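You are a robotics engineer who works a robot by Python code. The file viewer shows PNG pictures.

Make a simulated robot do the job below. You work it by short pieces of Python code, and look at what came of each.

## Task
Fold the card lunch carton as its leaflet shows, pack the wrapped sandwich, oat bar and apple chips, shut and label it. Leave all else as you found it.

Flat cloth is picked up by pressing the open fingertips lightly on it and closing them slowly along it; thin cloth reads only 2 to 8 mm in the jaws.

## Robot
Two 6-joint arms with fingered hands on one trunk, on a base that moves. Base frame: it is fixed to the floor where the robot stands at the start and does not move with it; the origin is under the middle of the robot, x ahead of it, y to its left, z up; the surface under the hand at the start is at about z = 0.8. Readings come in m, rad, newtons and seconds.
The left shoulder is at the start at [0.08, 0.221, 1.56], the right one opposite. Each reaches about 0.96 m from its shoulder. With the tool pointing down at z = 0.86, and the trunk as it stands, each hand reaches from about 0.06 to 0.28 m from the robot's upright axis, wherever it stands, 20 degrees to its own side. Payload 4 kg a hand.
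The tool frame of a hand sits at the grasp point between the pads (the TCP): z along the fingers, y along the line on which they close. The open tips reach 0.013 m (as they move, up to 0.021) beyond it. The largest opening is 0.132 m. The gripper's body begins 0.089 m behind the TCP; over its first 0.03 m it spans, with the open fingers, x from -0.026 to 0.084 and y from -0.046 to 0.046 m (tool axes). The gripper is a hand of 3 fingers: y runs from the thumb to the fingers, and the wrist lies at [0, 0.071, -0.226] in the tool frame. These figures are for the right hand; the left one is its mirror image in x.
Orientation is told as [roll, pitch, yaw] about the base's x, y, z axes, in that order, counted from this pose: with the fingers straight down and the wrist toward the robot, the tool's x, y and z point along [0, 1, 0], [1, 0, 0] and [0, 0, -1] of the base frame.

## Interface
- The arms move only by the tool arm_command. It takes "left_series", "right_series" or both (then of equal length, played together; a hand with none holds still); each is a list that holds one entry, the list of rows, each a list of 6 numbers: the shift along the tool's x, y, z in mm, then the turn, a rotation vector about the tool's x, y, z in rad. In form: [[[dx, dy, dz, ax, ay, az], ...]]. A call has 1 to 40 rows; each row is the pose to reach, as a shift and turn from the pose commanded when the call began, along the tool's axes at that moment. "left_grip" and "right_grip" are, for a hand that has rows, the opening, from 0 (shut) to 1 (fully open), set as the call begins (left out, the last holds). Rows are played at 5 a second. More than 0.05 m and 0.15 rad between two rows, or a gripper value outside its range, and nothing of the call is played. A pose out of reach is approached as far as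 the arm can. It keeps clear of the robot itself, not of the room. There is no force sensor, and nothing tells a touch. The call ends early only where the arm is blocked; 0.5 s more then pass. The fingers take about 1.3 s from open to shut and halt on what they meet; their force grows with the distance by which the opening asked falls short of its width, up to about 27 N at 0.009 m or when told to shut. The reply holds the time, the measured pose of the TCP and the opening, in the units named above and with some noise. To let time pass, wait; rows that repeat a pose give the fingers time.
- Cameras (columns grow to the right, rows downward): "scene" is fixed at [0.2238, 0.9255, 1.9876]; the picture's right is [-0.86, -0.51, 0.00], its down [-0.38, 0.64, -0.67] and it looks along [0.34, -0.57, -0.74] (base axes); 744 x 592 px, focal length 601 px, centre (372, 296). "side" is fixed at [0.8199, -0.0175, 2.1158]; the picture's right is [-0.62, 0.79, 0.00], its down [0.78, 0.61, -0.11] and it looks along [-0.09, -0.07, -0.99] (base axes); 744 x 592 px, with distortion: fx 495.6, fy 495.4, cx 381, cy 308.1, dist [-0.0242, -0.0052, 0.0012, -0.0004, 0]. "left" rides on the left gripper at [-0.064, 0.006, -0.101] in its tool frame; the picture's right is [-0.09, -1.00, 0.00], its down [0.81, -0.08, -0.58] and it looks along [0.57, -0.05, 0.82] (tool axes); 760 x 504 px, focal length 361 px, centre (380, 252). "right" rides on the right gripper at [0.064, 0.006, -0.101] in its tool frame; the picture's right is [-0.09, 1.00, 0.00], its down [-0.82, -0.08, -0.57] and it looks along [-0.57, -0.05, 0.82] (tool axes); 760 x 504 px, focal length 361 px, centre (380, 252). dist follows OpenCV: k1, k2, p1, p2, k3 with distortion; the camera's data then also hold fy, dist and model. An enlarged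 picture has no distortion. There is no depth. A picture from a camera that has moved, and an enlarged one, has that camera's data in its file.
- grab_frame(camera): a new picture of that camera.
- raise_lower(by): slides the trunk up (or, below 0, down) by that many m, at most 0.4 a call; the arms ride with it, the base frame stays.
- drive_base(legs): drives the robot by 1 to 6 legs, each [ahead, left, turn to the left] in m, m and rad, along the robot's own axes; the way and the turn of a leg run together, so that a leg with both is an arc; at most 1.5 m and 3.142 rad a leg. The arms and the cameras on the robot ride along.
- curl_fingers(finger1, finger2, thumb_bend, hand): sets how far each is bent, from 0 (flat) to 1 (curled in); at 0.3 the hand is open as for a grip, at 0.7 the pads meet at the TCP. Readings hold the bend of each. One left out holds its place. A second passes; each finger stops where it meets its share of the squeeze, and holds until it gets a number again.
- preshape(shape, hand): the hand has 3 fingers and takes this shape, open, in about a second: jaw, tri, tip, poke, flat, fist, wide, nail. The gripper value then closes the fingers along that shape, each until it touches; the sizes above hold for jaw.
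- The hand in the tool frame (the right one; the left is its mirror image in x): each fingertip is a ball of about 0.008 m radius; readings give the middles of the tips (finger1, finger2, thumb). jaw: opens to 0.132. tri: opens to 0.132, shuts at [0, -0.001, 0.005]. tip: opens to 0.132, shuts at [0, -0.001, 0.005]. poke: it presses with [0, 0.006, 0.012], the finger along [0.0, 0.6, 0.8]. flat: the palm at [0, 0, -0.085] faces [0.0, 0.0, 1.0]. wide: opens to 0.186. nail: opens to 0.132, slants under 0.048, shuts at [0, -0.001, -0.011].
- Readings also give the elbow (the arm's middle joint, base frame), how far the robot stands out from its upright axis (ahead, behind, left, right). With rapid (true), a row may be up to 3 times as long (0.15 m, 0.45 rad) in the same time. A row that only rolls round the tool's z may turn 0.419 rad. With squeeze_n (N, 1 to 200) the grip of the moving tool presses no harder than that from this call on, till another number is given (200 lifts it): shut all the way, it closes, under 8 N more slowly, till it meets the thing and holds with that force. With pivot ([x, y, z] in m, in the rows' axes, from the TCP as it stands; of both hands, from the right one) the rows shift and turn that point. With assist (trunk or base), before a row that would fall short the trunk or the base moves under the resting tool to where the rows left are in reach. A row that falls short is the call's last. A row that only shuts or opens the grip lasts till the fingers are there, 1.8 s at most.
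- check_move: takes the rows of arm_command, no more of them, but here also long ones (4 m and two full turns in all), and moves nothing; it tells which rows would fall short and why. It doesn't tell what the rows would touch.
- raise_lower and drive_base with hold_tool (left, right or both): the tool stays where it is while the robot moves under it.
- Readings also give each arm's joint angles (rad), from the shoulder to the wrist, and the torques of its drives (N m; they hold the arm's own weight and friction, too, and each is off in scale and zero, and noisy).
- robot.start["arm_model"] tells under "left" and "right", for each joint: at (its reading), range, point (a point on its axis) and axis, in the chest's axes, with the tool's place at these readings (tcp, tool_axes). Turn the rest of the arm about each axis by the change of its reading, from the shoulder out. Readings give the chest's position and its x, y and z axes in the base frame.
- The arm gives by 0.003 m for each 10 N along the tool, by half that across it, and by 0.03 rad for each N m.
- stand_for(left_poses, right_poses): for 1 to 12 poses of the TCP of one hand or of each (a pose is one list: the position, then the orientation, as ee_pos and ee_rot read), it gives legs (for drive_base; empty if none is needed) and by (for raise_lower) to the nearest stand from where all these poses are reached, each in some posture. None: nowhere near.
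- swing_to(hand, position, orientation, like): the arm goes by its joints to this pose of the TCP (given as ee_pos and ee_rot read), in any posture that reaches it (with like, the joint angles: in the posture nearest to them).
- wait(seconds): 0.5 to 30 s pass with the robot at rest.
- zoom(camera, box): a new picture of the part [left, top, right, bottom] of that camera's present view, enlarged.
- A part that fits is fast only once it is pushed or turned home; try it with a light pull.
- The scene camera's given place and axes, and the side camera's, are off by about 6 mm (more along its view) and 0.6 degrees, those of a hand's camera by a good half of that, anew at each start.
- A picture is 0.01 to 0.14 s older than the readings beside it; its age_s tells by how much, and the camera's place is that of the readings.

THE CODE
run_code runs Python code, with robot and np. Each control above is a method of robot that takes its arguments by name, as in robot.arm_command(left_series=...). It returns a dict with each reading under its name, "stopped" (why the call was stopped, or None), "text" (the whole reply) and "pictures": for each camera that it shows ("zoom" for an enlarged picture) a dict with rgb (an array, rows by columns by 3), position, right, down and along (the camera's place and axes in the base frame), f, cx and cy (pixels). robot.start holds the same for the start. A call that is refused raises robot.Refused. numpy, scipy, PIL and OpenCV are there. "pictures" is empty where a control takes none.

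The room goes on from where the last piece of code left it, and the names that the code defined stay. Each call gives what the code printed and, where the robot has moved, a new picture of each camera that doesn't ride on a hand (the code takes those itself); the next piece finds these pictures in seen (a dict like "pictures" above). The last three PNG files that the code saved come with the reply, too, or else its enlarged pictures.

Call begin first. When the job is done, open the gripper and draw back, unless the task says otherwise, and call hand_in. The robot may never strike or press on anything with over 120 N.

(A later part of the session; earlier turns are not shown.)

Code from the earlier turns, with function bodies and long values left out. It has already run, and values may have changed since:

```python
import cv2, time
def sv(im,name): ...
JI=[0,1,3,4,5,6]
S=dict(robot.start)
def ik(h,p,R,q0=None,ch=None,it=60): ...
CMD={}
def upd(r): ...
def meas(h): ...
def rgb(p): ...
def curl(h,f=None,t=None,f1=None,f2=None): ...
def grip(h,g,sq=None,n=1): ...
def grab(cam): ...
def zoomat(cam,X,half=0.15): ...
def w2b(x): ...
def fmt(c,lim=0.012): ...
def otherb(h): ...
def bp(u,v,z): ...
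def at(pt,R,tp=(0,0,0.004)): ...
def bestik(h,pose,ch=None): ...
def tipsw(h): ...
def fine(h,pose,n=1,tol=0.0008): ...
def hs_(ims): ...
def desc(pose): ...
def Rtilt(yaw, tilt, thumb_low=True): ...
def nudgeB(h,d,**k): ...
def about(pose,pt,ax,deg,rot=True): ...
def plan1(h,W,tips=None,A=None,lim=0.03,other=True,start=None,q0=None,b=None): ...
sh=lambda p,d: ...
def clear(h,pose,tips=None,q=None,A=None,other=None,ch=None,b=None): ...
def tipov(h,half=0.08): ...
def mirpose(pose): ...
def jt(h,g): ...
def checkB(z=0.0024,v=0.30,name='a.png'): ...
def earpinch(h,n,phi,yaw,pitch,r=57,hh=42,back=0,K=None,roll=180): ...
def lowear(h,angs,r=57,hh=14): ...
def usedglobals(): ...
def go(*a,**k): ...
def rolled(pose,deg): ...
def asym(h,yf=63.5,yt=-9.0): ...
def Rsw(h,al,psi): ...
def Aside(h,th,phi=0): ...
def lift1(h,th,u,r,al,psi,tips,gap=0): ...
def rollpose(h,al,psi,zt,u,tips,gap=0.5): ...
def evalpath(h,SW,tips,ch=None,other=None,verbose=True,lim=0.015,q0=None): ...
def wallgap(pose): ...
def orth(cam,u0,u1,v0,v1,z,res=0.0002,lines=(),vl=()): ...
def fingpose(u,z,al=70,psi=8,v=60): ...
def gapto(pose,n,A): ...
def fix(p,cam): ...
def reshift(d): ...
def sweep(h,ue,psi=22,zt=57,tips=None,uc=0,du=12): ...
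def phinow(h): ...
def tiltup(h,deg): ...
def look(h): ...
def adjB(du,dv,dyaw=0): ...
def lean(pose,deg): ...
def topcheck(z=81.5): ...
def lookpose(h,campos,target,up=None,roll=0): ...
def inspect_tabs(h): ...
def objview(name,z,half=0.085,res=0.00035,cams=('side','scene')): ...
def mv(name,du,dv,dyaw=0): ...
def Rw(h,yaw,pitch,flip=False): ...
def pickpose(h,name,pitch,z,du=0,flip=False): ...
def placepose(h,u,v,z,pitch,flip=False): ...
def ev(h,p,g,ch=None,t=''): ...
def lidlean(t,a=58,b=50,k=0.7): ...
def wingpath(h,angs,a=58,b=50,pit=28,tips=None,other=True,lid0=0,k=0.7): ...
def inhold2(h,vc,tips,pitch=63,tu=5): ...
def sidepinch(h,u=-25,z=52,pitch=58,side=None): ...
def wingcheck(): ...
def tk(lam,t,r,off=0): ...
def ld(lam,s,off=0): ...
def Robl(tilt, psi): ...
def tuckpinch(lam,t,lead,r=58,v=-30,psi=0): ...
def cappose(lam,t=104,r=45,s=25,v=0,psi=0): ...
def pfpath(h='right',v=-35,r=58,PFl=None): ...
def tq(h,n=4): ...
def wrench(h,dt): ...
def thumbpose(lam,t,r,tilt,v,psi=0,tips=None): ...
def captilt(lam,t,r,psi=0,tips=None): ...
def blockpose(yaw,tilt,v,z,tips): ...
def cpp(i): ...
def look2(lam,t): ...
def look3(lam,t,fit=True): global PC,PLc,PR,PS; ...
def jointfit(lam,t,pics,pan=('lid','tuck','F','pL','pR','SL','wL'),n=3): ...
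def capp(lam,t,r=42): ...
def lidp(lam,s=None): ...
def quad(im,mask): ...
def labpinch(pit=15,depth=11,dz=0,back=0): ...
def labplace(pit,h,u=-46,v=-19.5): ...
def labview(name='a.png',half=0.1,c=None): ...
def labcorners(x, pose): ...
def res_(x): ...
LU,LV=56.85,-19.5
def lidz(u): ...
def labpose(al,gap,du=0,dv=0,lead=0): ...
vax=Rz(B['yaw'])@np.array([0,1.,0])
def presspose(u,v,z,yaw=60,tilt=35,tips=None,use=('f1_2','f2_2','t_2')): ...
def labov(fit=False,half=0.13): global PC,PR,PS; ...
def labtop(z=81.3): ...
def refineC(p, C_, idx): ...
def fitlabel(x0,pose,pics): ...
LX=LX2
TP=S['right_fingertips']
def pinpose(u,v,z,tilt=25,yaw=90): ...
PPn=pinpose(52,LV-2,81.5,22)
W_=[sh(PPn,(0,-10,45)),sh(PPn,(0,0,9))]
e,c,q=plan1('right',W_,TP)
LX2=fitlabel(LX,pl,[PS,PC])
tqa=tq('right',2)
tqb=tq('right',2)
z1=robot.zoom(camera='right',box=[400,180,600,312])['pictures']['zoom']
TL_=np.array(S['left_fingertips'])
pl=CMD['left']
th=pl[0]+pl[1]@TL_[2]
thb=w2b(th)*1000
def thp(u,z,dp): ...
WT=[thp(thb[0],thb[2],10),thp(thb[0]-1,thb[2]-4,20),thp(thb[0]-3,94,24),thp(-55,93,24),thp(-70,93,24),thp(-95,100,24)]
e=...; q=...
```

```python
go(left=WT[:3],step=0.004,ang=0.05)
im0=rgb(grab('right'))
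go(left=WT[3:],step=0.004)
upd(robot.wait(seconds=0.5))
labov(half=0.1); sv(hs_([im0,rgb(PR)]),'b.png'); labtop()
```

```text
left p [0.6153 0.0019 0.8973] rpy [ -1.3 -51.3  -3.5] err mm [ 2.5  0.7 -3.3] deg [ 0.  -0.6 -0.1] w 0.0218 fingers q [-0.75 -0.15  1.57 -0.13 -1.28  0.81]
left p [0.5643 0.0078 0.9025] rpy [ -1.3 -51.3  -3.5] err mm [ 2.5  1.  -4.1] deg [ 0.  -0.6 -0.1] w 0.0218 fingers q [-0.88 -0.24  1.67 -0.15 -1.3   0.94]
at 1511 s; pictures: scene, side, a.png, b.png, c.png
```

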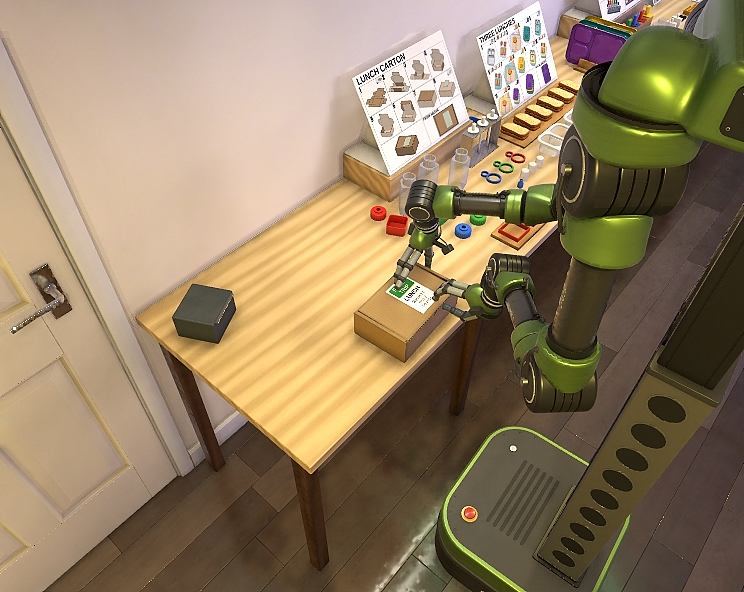

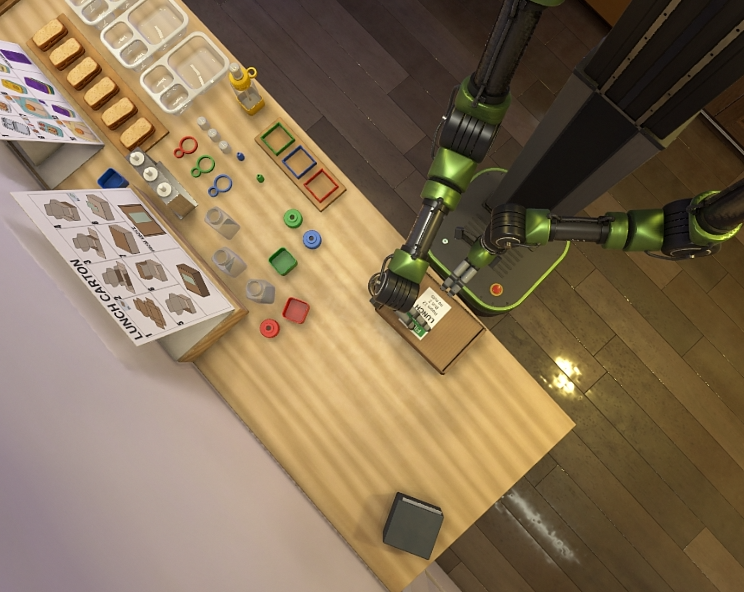

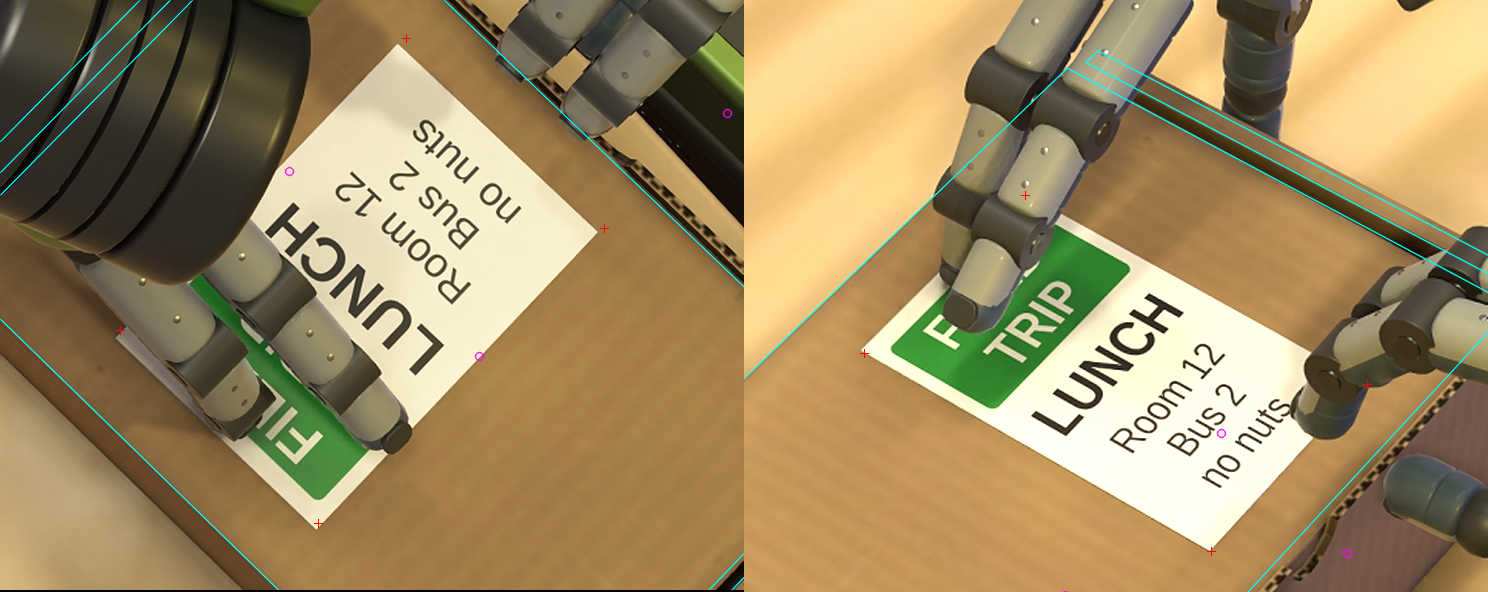

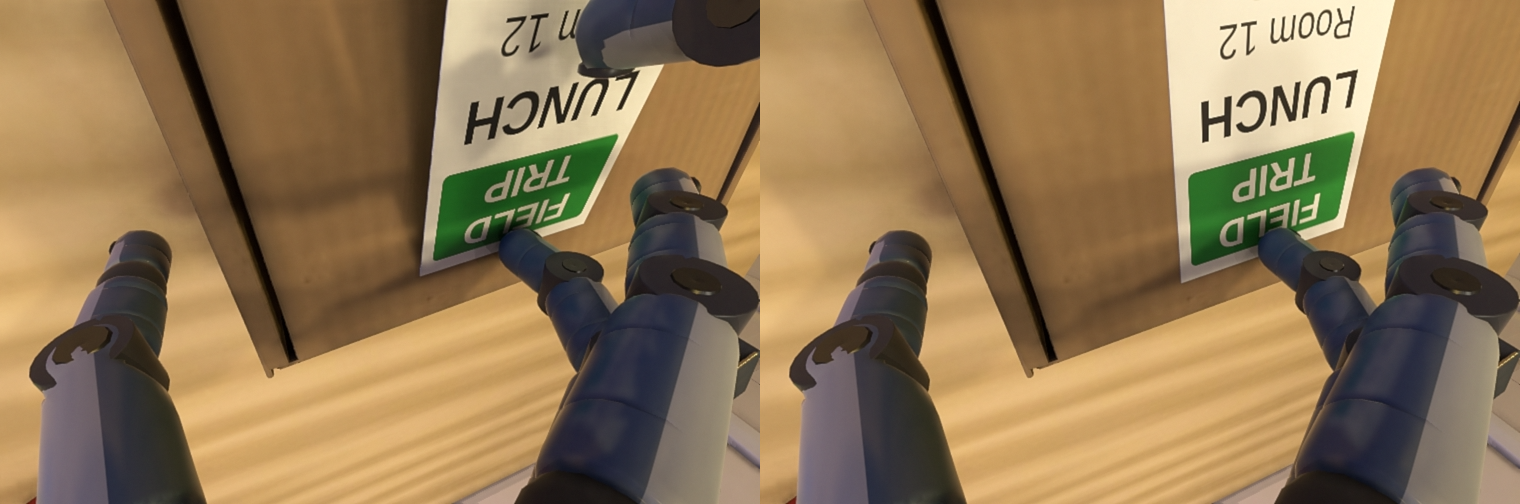

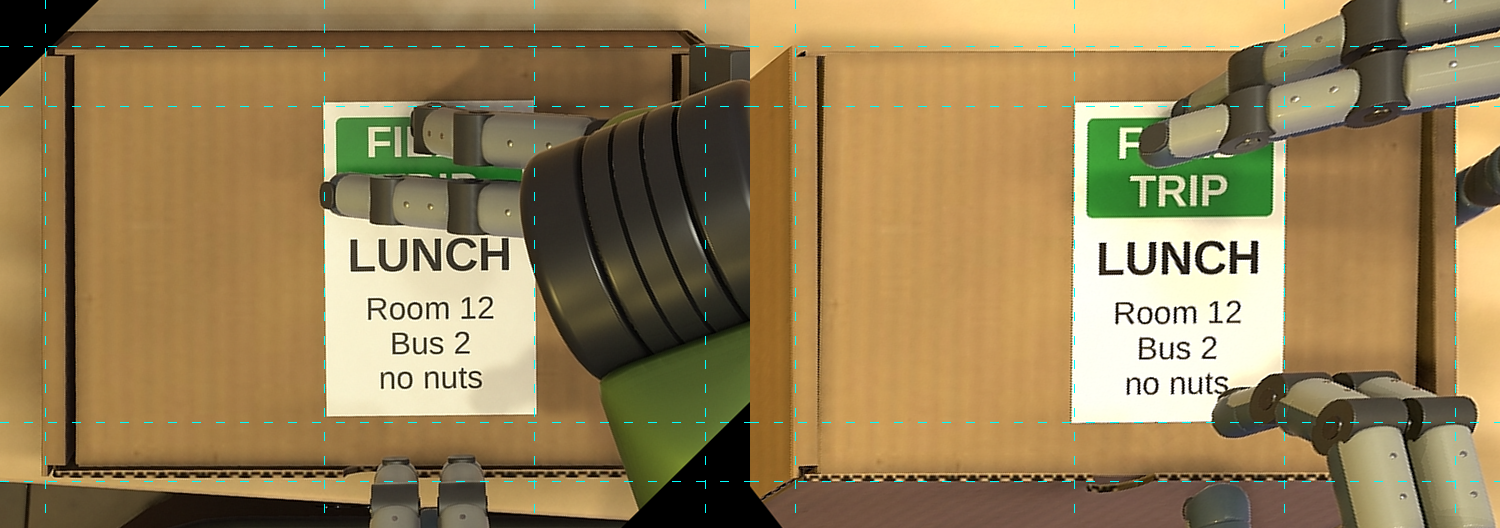

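```python
nudgeB('right',[0,0,-3.5]); tqc=tq('right',3); print(wrench('right',tqc-tqa),S['right_fingertips'])
W_=[sh(CMD['left'],(-40,60,60)),at(bp(-70,330,200),Rtilt(-10,55))]
e,c,q=plan1('left',W_); assert e<0.002 and c>0.008
go(left=W_)
go(right=sh(CMD['right'],(0,0,12)),step=0.004); go(right=sh(CMD['right'],(0,0,70)))
grip('right',0.3,200); upd(robot.wait(seconds=0.5)); TD=np.array(S['right_fingertips']); print(TD)
def dab(u,v,z,tips): 
    tips=np.array(tips); d=tips[:2].mean(0)-tips[2]; tl=np.degrees(np.arctan2(d[2],d[1]))
    return at(bp(u,v,z+8),Rtilt(90,tl),(tips[:2].mean(0)+tips[2])/2)
for u_ in(44,0,-42):
    pr=dab(u_,LV,81.5,TD); q,e,m=bestik('right',pr); print(u_,'e%.0f m%.2f'%(e*1000,m),np.round(q[JI],1),fmt(clear('right',pr,TD.tolist(),q,None,otherb('right')),0.02),np.round([w2b(pr[0]+pr[1]@t)*1000 for t in TD]).tolist())
labtop()
```

```text
right p [ 0.6908 -0.0615  0.8731] rpy [ -0.  -22.1  83.7] err mm [ 2.5 -3.3  1.2] deg [ 0.1 -0.  -0.1] w 0.1564 fingers q [-0.33  0.28  1.11 -0.3  -1.5  -1.2 ]
(array([-1.4, -1.2, -2.8]), array([-3.7, -1.8, -1.7]), array([ 0.01, -0.84, -0.01])) [[0.0121, 0.0902, -0.003], [-0.0121, 0.054, 0.0048], [0.0002, -0.0804, 0.0007]]
l e0 m0.44 dq0.09 [ 0.7 -0.3  2.   0.2 -1.5 -0.9] body:-54(elbow) F:25(t_2) lid:30(t_2) tuck:30(t_2)
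Traceback (most recent call last):
  File "code240", line 3, in <module>
    e,c,q=plan1('left',W_); assert e<0.002 and c>0.008
                                   ^^^^^^^^^^^^^^^^^^^
AssertionError
at 1513 s; pictures: scene, side
```

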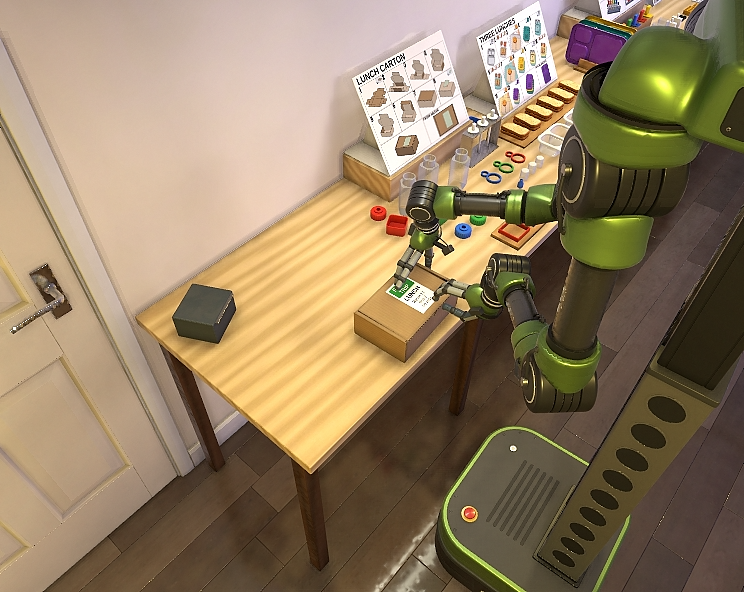

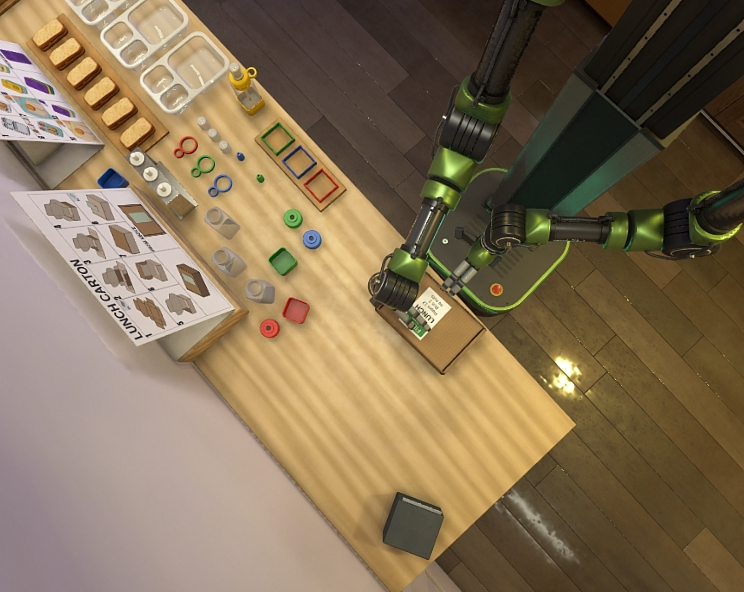

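```python
nudgeB('right',[0,0,-3]); tqc=tq('right',2); print(wrench('right',tqc-tqa),S['right_fingertips'])
W_=[sh(CMD['left'],(0,10,50)),sh(CMD['left'],(90,130,90)),at(bp(60,320,210),Rtilt(0,55))]
e,c,q=plan1('left',W_); assert e<0.002 and c>0.008
go(left=W_)
go(right=sh(CMD['right'],(0,0,12)),step=0.004); go(right=sh(CMD['right'],(0,0,70)))
grip('right',0.3,200); upd(robot.wait(seconds=0.5)); TD=np.array(S['right_fingertips']); print(TD)
def dab(u,v,z,tips): 
    tips=np.array(tips); d=tips[:2].mean(0)-tips[2]; tl=np.degrees(np.arctan2(d[2],d[1]))
    return at(bp(u,v,z+8),Rtilt(90,tl),(tips[:2].mean(0)+tips[2])/2)
for u_ in(44,0,-42):
    pr=dab(u_,LV,81.5,TD); q,e,m=bestik('right',pr); print(u_,'e%.0f m%.2f'%(e*1000,m),np.round(q[JI],1),fmt(clear('right',pr,TD.tolist(),q,None,otherb('right')),0.02),np.round([w2b(pr[0]+pr[1]@t)*1000 for t in TD]).tolist())
labtop()
```

```text
right p [ 0.6897 -0.0602  0.8713] rpy [ -0.2 -22.6  83.8] err mm [ 1.4 -2.   2.4] deg [ 0.6 -0.2 -0.1] w 0.1564 fingers q [-0.33  0.28  1.11 -0.29 -1.48 -1.2 ]
(array([-1. , -0.4, -7.9]), array([-3.6, -1.1, -6.6]), array([-0.01, -0.97, -0.01])) [[0.0121, 0.0902, -0.003], [-0.0117, 0.0538, 0.0061], [0.0002, -0.0804, 0.0007]]
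l e0 m0.48 dq0.05 [ 0.4 -0.1  1.8  0.1 -1.5 -0.4] F:25(t_2) lid:28(t_2) tuck:28(t_2)
left p [0.7481 0.3302 1.011 ] rpy [ -0.1 -55.4  -6.2] err mm [-0.9 -0.5 -1.3] deg [-0.1 -0.4  0. ] w 0.0218 fingers q [ 0.38 -0.11  1.84  0.1  -1.48 -0.38]
right p [ 0.6895 -0.0595  0.8797] rpy [  0.1 -21.8  83.7] err mm [ 1.2 -1.3 -1.2] deg [-0.2  0.1 -0.1] w 0.1564 fingers q [-0.34  0.27  1.15 -0.3  -1.53 -1.2 ]
right p [ 0.6883 -0.0595  0.9504] rpy [  0.1 -21.8  83.7] err mm [-0.  -1.3 -0.5] deg [-0.2  0.1 -0.1] w 0.1564 fingers q [-0.33  0.24  1.4  -0.3  -1.74 -1.27]
right grip 0.3 [[0.0124, 0.0257, 0.0049], [-0.0123, 0.0232, 0.0042], [0.0002, -0.0257, 0.0027]] [0.59, 0.61, 0.59] 0.0379 None
[[ 0.0121  0.0269  0.0054]
 [-0.0124  0.0269  0.0053]
 [ 0.0001 -0.0288  0.0041]]
44 e0 m0.32 [-0.6  0.5  0.8 -0.6 -1.7 -0.9] lid:-0(t_2) K:14(f2_2) [[32.0, 8.0, 89.0], [56.0, 8.0, 90.0], [44.0, -47.0, 90.0]]
0 e0 m0.22 [-0.6  0.4  1.  -0.5 -1.8 -0.9] lid:0(t_2) [[-12.0, 8.0, 89.0], [12.0, 8.0, 90.0], [-0.0, -47.0, 90.0]]
-42 e0 m0.15 [-0.7  0.3  1.2 -0.5 -1.9 -0.9] lid:1(t_2) tuck:12(f1_2) F:16(f1_2) [[-54.0, 8.0, 89.0], [-30.0, 8.0, 90.0], [-42.0, -47.0, 90.0]]
at 1524 s; pictures: scene, side, c.png
```

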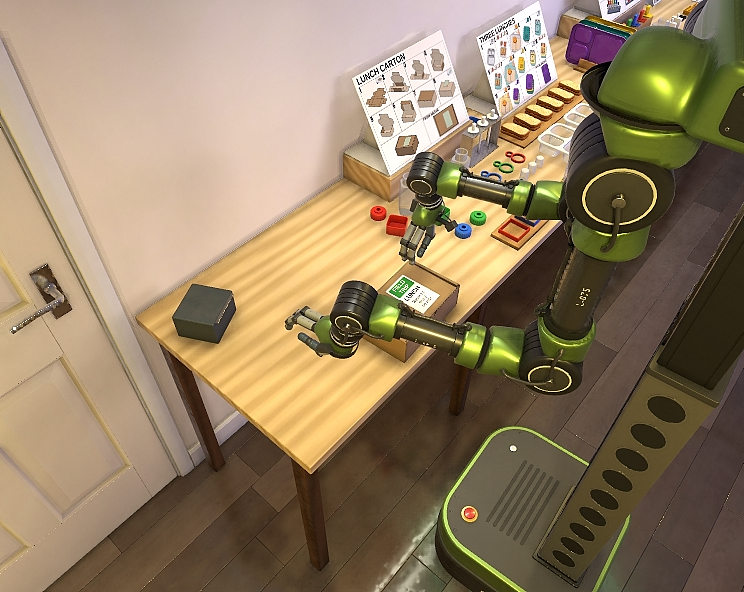

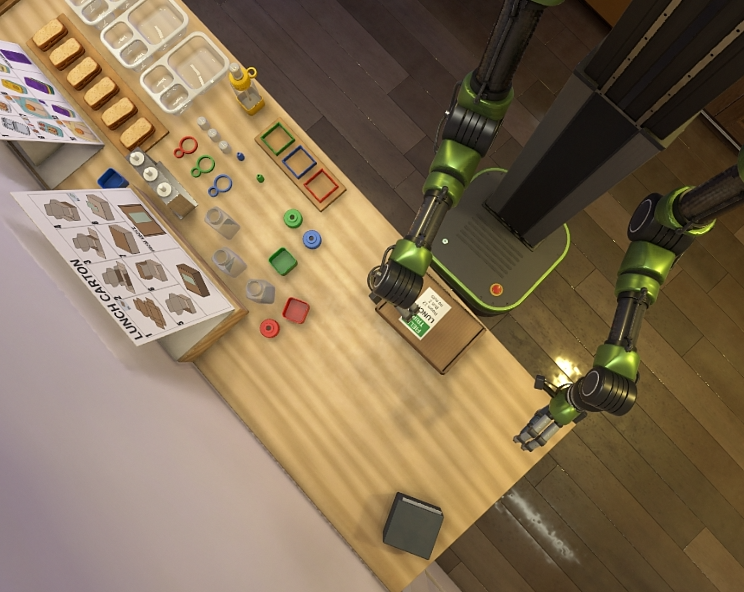

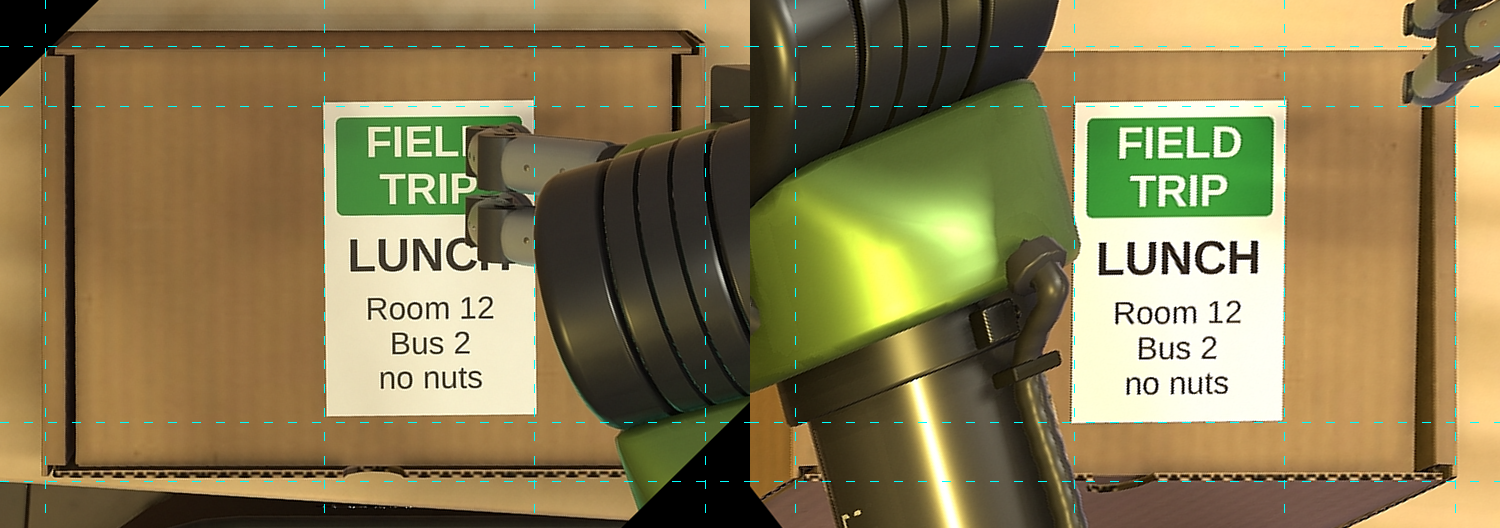

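```python
import io,contextlib
def dabrun(u,tips,F=11,v=LV):
    with contextlib.redirect_stdout(io.StringIO()):
        go(right=dab(u,v,94,tips),step=0.012); fine('right',dab(u,v,94,tips)); go(right=dab(u,v,87,tips),step=0.004); t0=tq('right',2); z=84.5; log_=[]
        while z>69:
            go(right=dab(u,v,z,tips),step=0.003); t1=tq('right',1); f=wrench('right',t1-t0)[0]; zz=np.mean([w2b(x)[2] for x in tipsw('right')])*1000-8; log_.append((z,round(zz,1),float(f[2])))
            if f[2]<-F: break
            z-=2.0 if f[2]>-F*0.6 else 1.2
        upd(robot.wait(seconds=1.0)); go(right=dab(u,v,94,tips),step=0.005)
    print(u,[(round(a,1),float(b),c) for a,b,c in log_])
e,c,q=plan1('right',[dab(40,LV,110,TD),dab(40,LV,94,TD)],TD.tolist()); assert e<0.002 and c>0.005
go(right=dab(40,LV,110,TD))
for u_ in(40,14): dabrun(u_,TD)
labtop()
```

```text
r e0 m0.21 dq0.11 [-0.6  0.5  0.9 -0.6 -1.7 -1. ] lid:12(t_2) K:24(f2_2)
right p [ 0.6986 -0.0046  0.9215] rpy [ 0.  -0.9 83.5] err mm [ 3.1 -0.5 -1.2] deg [-0.4  0.  -0.2] w 0.0392 jaw q [-0.58  0.47  0.94 -0.57 -1.79 -1.  ]
40 [(84.5, 85.5, -0.1), (82.5, 84.6, -1.6), (80.5, 84.2, -6.2), (78.5, 84.2, -8.8), (77.3, 84.3, -14.1)]
14 [(84.5, 83.1, -1.9), (82.5, 82.6, -3.8), (80.5, 82.4, -10.9), (79.3, 82.3, -12.9)]
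at 1548 s; pictures: scene, side, c.png
```

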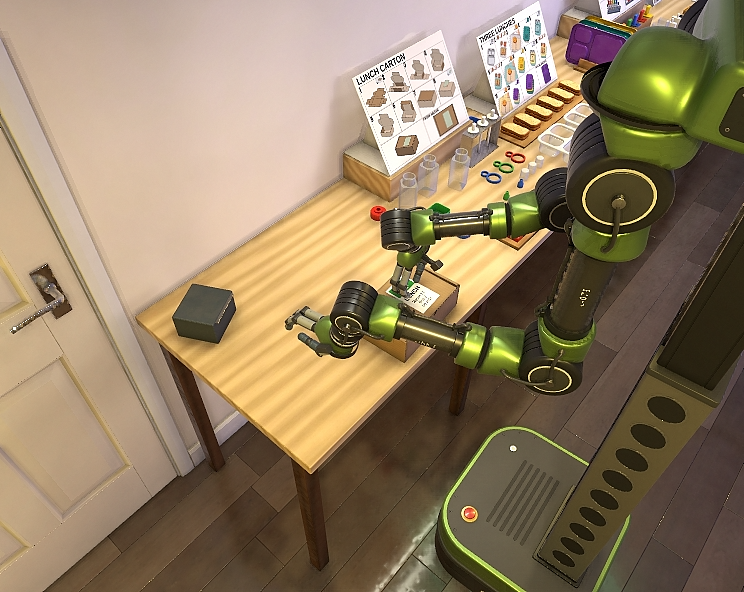

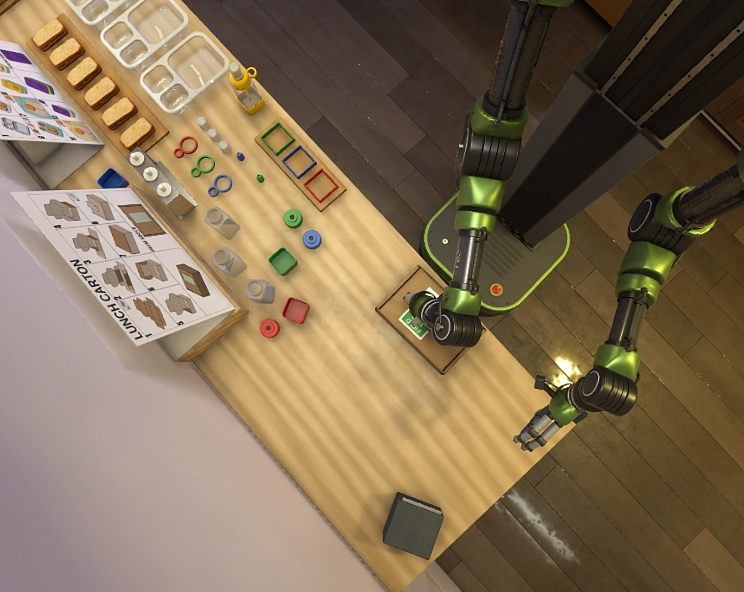

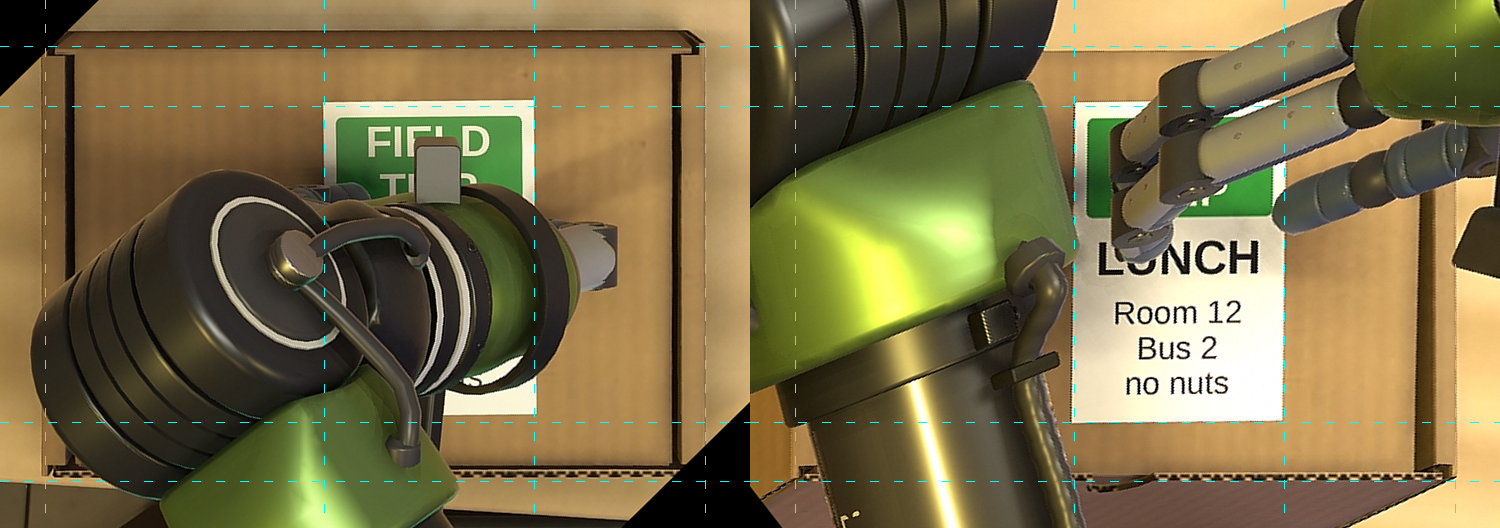

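```python
for u_ in(-13,-39): dabrun(u_,TD)
go(right=dab(-39,LV,102,TD))
grip('right',0.06,200); upd(robot.wait(seconds=0.5)); TD2=np.array(S['right_fingertips']); print(TD2)
for u_ in(-36,2,38): dabrun(u_,TD2)
W_=[sh(CMD['right'],(0,0,40)),at(bp(20,-190,210),Rtilt(50,45))]
e,c,q=plan1('right',W_); assert e<0.002 and c>0.004
go(right=W_)
labtop()
```

```text
-13 [(84.5, 83.2, 0.0), (82.5, 83.3, -2.3), (80.5, 82.8, -6.0), (78.5, 82.7, -9.9), (77.3, 82.4, -7.8), (76.1, 82.3, -15.6)]
-39 [(84.5, 81.0, 0.7), (82.5, 82.9, -4.0), (80.5, 82.5, -9.8), (79.3, 82.2, -6.8), (78.1, 82.8, -11.5)]
right p [0.6162 0.0049 0.9131] rpy [ 0.  -1.4 83.9] err mm [-0.8  0.4 -1.6] deg [ 0.1 -0.   0.1] w 0.0401 jaw q [-0.68  0.25  1.25 -0.54 -1.91 -0.96]
right grip 0.06 [[0.0117, 0.0077, 0.0032], [-0.0122, 0.0084, 0.0043], [0.0, -0.0067, 0.0026]] [0.71, 0.7, 0.69] 0.0074 None
[[ 0.0115  0.0126  0.005 ]
 [-0.0117  0.0109  0.0044]
 [ 0.0001 -0.0128  0.0043]]
-36 [(84.5, 83.7, 0.6), (82.5, 80.6, 1.2), (80.5, 79.9, -2.4), (78.5, 79.9, -10.9), (77.3, 80.4, -11.5)]
2 [(84.5, 84.7, -0.4), (82.5, 84.4, -0.2), (80.5, 82.2, -2.4), (78.5, 82.1, -9.2), (77.3, 82.0, -12.9)]
38 [(84.5, 84.6, 1.0), (82.5, 84.0, -2.1), (80.5, 83.9, -7.4), (79.3, 83.7, -8.8), (78.1, 82.4, -12.4)]
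r e0 m0.12 dq0.10 [ 0.1 -0.1  1.9  0.1 -1.7 -0.9] lid:22(f2_2)
right p [ 0.6535 -0.1744  1.0123] rpy [  0.1 -45.1  43.7] err mm [-1.5 -0.2 -0.5] deg [ 0.1 -0.1  0. ] w 0.0089 jaw q [ 0.08 -0.08  1.88  0.07 -1.75 -0.94]
at 1612 s; pictures: scene, side, c.png
```

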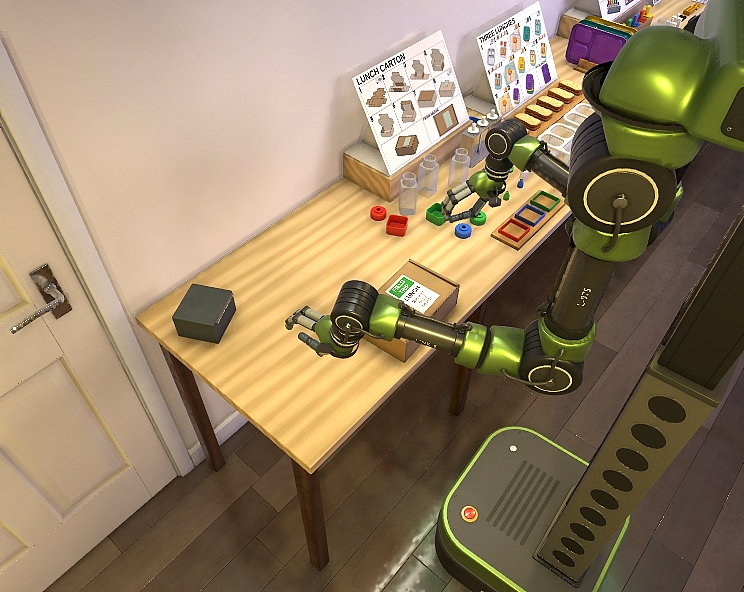

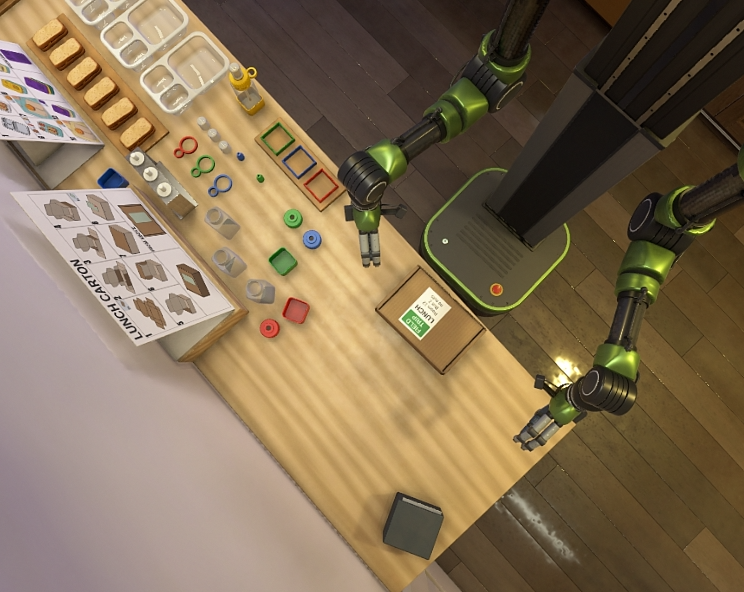

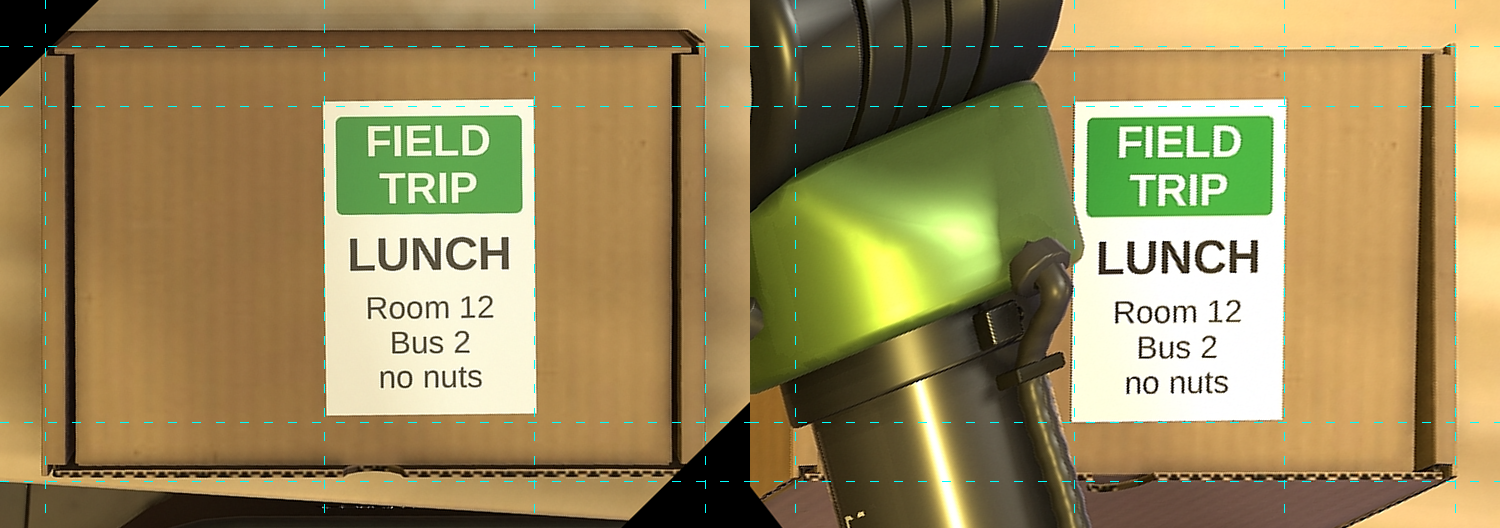

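```python
def labrel():
    im=orth('side',-95,95,-135,135,81.3,0.00036,lines=(),vl=()); g=cv2.GaussianBlur(np.array(im)[...,2].astype(np.float32),(0,0),0.7)
    def edge(prof,a,b,sg):
        gr=sg*np.gradient(prof); j=a+gr[a:b].argmax(); w=np.maximum(gr[j-2:j+3],0); return (np.arange(j-2,j+3)*w).sum()/w.sum()
    col=g[:,328:334].mean(1); row=g[392:406].mean(0); colb=g[:,150:250].mean(1); rowb=g[200:300].mean(0)
    o=dict(top=edge(col,80,125,1),bot=edge(col,395,440,-1),l=edge(row,305,345,1),r=edge(row,515,555,-1),boxback=edge(colb,15,40,-1),boxfront=edge(colb,450,470,-1),gapR=edge(rowb,655,678,-1))
    return {k:round(float(v)*0.36,2) for k,v in o.items()}
m0=labrel(); print(m0)
W_=[dab(12,LV,135,TD2),dab(12,LV,94,TD2)]
e,c,q=plan1('right',W_); assert e<0.002 and c>0.004
go(right=W_); fine('right',W_[1]); go(right=dab(12,LV,87,TD2),step=0.004); t0=tq('right',2)
for z in(84,82.5,81.5,80.5,79.5):
    go(right=dab(12,LV,z,TD2),step=0.003,quiet=True); f=wrench('right',tq('right',2)-t0)[0]; print(z,f)
    if f[2]<-2.2: break
go(right=dab(5,LV,z,TD2),step=0.002); print(wrench('right',tq('right',2)-t0)[0],np.round(w2b(tipsw('right').mean(0))*1000,1))
go(right=dab(5,LV,96,TD2),step=0.005)
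go(right=[sh(CMD['right'],(0,0,40)),at(bp(20,-190,210),Rtilt(50,45))])
m1=labrel(); print(m1); print({k:round(m1[k]-m0[k],2) for k in m0}); labtop()
```

```text
{'top': 36.36, 'bot': 149.41, 'l': 117.28, 'r': 192.9, 'boxback': 10.75, 'boxfront': 167.41, 'gapR': 241.71}
r e0 m0.08 dq0.08 [-0.6  0.4  1.  -0.6 -1.8 -1. ] lid:13(f2_2)
right p [ 0.6677 -0.0021  0.9093] rpy [ 0.1 -1.  83.9] err mm [ 0.  -0.6  2.8] deg [0.  0.1 0.1] w 0.009 jaw q [-0.62  0.39  1.03 -0.56 -1.81 -0.98]
right p [6.669e-01 5.000e-04 9.047e-01] rpy [ 0.1 -1.1 83.9] err mm [-0.8  2.  -1.8] deg [0.2 0.  0.1] w 0.009 jaw q [-0.62  0.39  1.02 -0.55 -1.8  -0.97]
right p [ 6.666e-01 -8.000e-04  8.967e-01] rpy [ 0.1 -1.1 83.5] err mm [-1.1  0.7 -2.8] deg [ 0.2  0.  -0.3] w 0.009 jaw q [-0.62  0.39  0.99 -0.55 -1.79 -0.95]
84 [ 1.4  1.4 -2.7]
right p [ 6.606e-01 -2.000e-04  8.954e-01] rpy [ 0.  -1.  83.4] err mm [-0.1  0.5 -1.1] deg [ 0.1 -0.  -0.4] w 0.0084 jaw q [-0.62  0.38  1.   -0.55 -1.79 -0.95]
[-0.8 -0.3 -1.9] [  4.9 -14.9  90.9]
right p [0.658  0.0012 0.9066] rpy [ 0.1 -1.  83.4] err mm [-2.7  1.9 -1.9] deg [ 0.1  0.  -0.3] w 0.0083 jaw q [-0.63  0.36  1.06 -0.55 -1.83 -0.96]
right p [ 0.6565 -0.1742  1.0107] rpy [ -0.4 -44.8  43.9] err mm [ 1.5  0.  -2.1] deg [-0.3 -0.1 -0.1] w 0.0083 jaw q [ 0.08 -0.08  1.87  0.07 -1.74 -0.94]
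{'top': 36.37, 'bot': 149.43, 'l': 117.28, 'r': 192.9, 'boxback': 10.75, 'boxfront': 167.42, 'gapR': 241.71}
{'top': 0.01, 'bot': 0.02, 'l': 0.0, 'r': 0.0, 'boxback': 0.0, 'boxfront': 0.01, 'gapR': 0.0}
at 1626 s; pictures: scene, side, c.png
```

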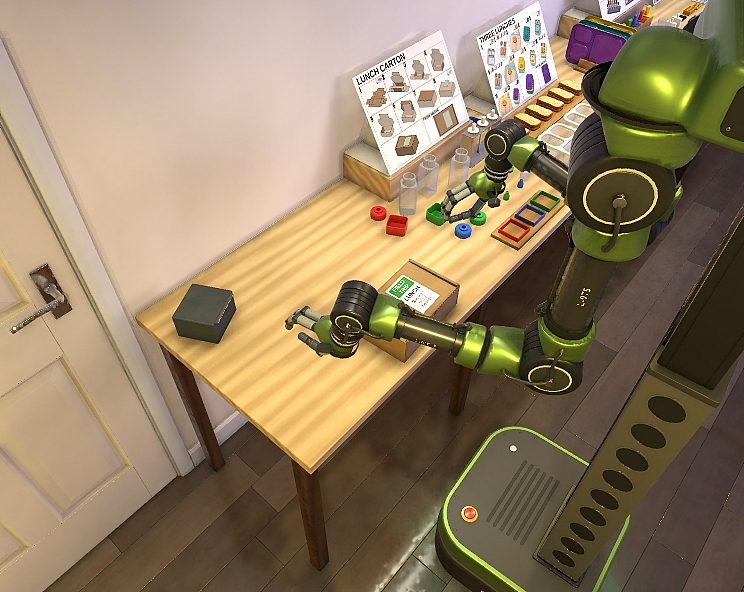

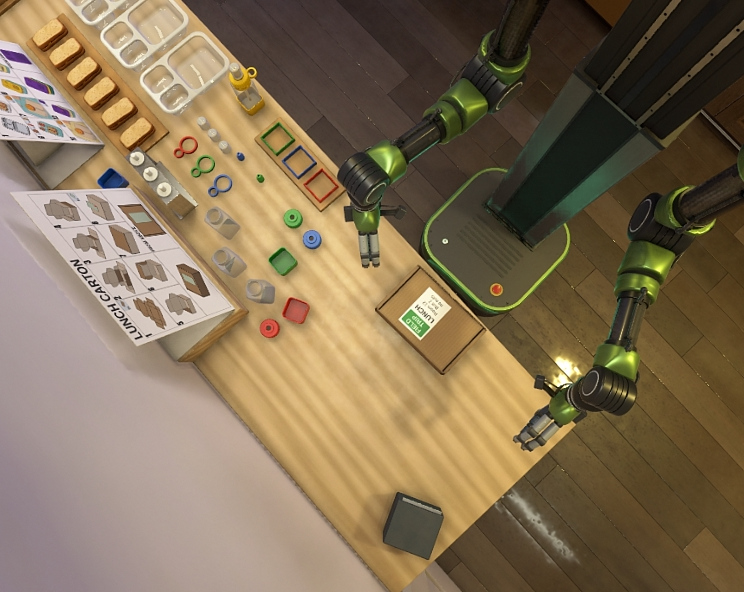

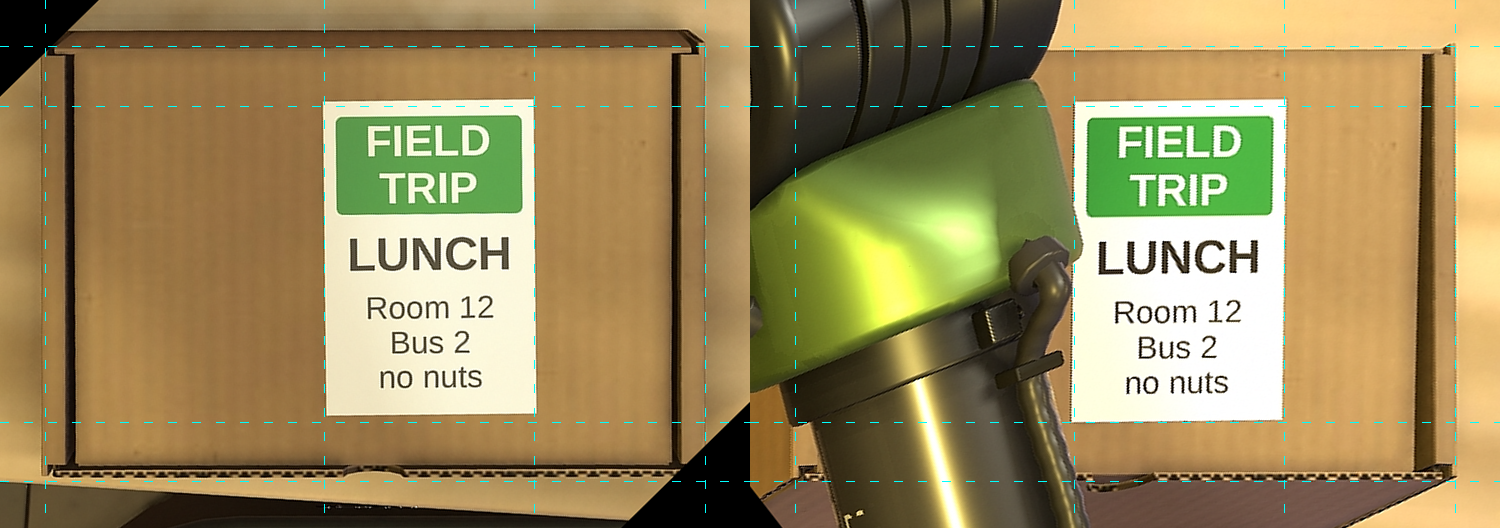

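```python
W_=[dab(-4,LV,135,TD2),dab(-4,LV,94,TD2)]
e,c,q=plan1('right',W_); assert e<0.002 and c>0.004
go(right=W_,quiet=True); fine('right',W_[1]); go(right=dab(-4,LV,88,TD2),step=0.004,quiet=True); t0=tq('right',3)
for z in(84.5,83,82,81,80,79,78):
    go(right=dab(-4,LV,z,TD2),step=0.003,quiet=True); f=wrench('right',tq('right',2)-t0)[0]; print(z,f,np.round(w2b(tipsw('right').mean(0))*1000,1))
    if f[2]<-5: break
for u_ in(0,4,8):
    go(right=dab(u_,LV,z,TD2),step=0.002,quiet=True); print(u_,wrench('right',tq('right',2)-t0)[0],np.round(w2b(tipsw('right').mean(0))*1000,1))
go(right=dab(7,LV,96,TD2),step=0.005,quiet=True)
go(right=[sh(CMD['right'],(0,0,40)),at(bp(20,-190,210),Rtilt(50,45))],quiet=True)
labtop()
def edges2():
    im=orth('side',-110,110,-135,135,81.3,0.00036,lines=(),vl=()); g=cv2.GaussianBlur(np.array(im)[...,2].astype(np.float32),(0,0),0.7)
    return g
m2=labrel(); print(m2); print({k:round(m2[k]-m1[k],2) for k in m0})
```

```text
r e0 m0.06 dq0.08 [-0.6  0.4  1.1 -0.6 -1.8 -1. ] lid:13(f2_2)
right p [ 6.521e-01 -3.000e-04  9.069e-01] rpy [ 0.3 -0.7 83.6] err mm [ 0.3 -0.6  0.4] deg [-0.2  0.3 -0.2] w 0.0083 jaw q [-0.63  0.35  1.09 -0.56 -1.84 -0.97]
84.5 [0.2 0.1 0.8] [ -3.4 -17.7  93.7]
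83 [ 0.3  0.2 -0.3] [ -2.8 -17.4  91.5]
82 [0.4 0.1 0. ] [ -4.5 -17.1  90. ]
81 [ 0.5  0.7 -1.4] [ -5.1 -16.7  90.9]
80 [ 1.3  1.5 -6. ] [ -5.1 -16.4  90.4]
0 [ 2.3  1.  -7.5] [ -0.1 -16.7  89.3]
4 [ 1.1 -0.9 -4.9] [  3.8 -17.3  90.5]
8 [ 2.8  0.5 -5.9] [  7.5 -18.2  90.4]
{'top': 36.27, 'bot': 149.35, 'l': 117.28, 'r': 192.89, 'boxback': 10.7, 'boxfront': 167.36, 'gapR': 241.7}
{'top': -0.1, 'bot': -0.08, 'l': 0.0, 'r': -0.01, 'boxback': -0.05, 'boxfront': -0.06, 'gapR': -0.01}
at 1651 s; pictures: scene, side, c.png
```

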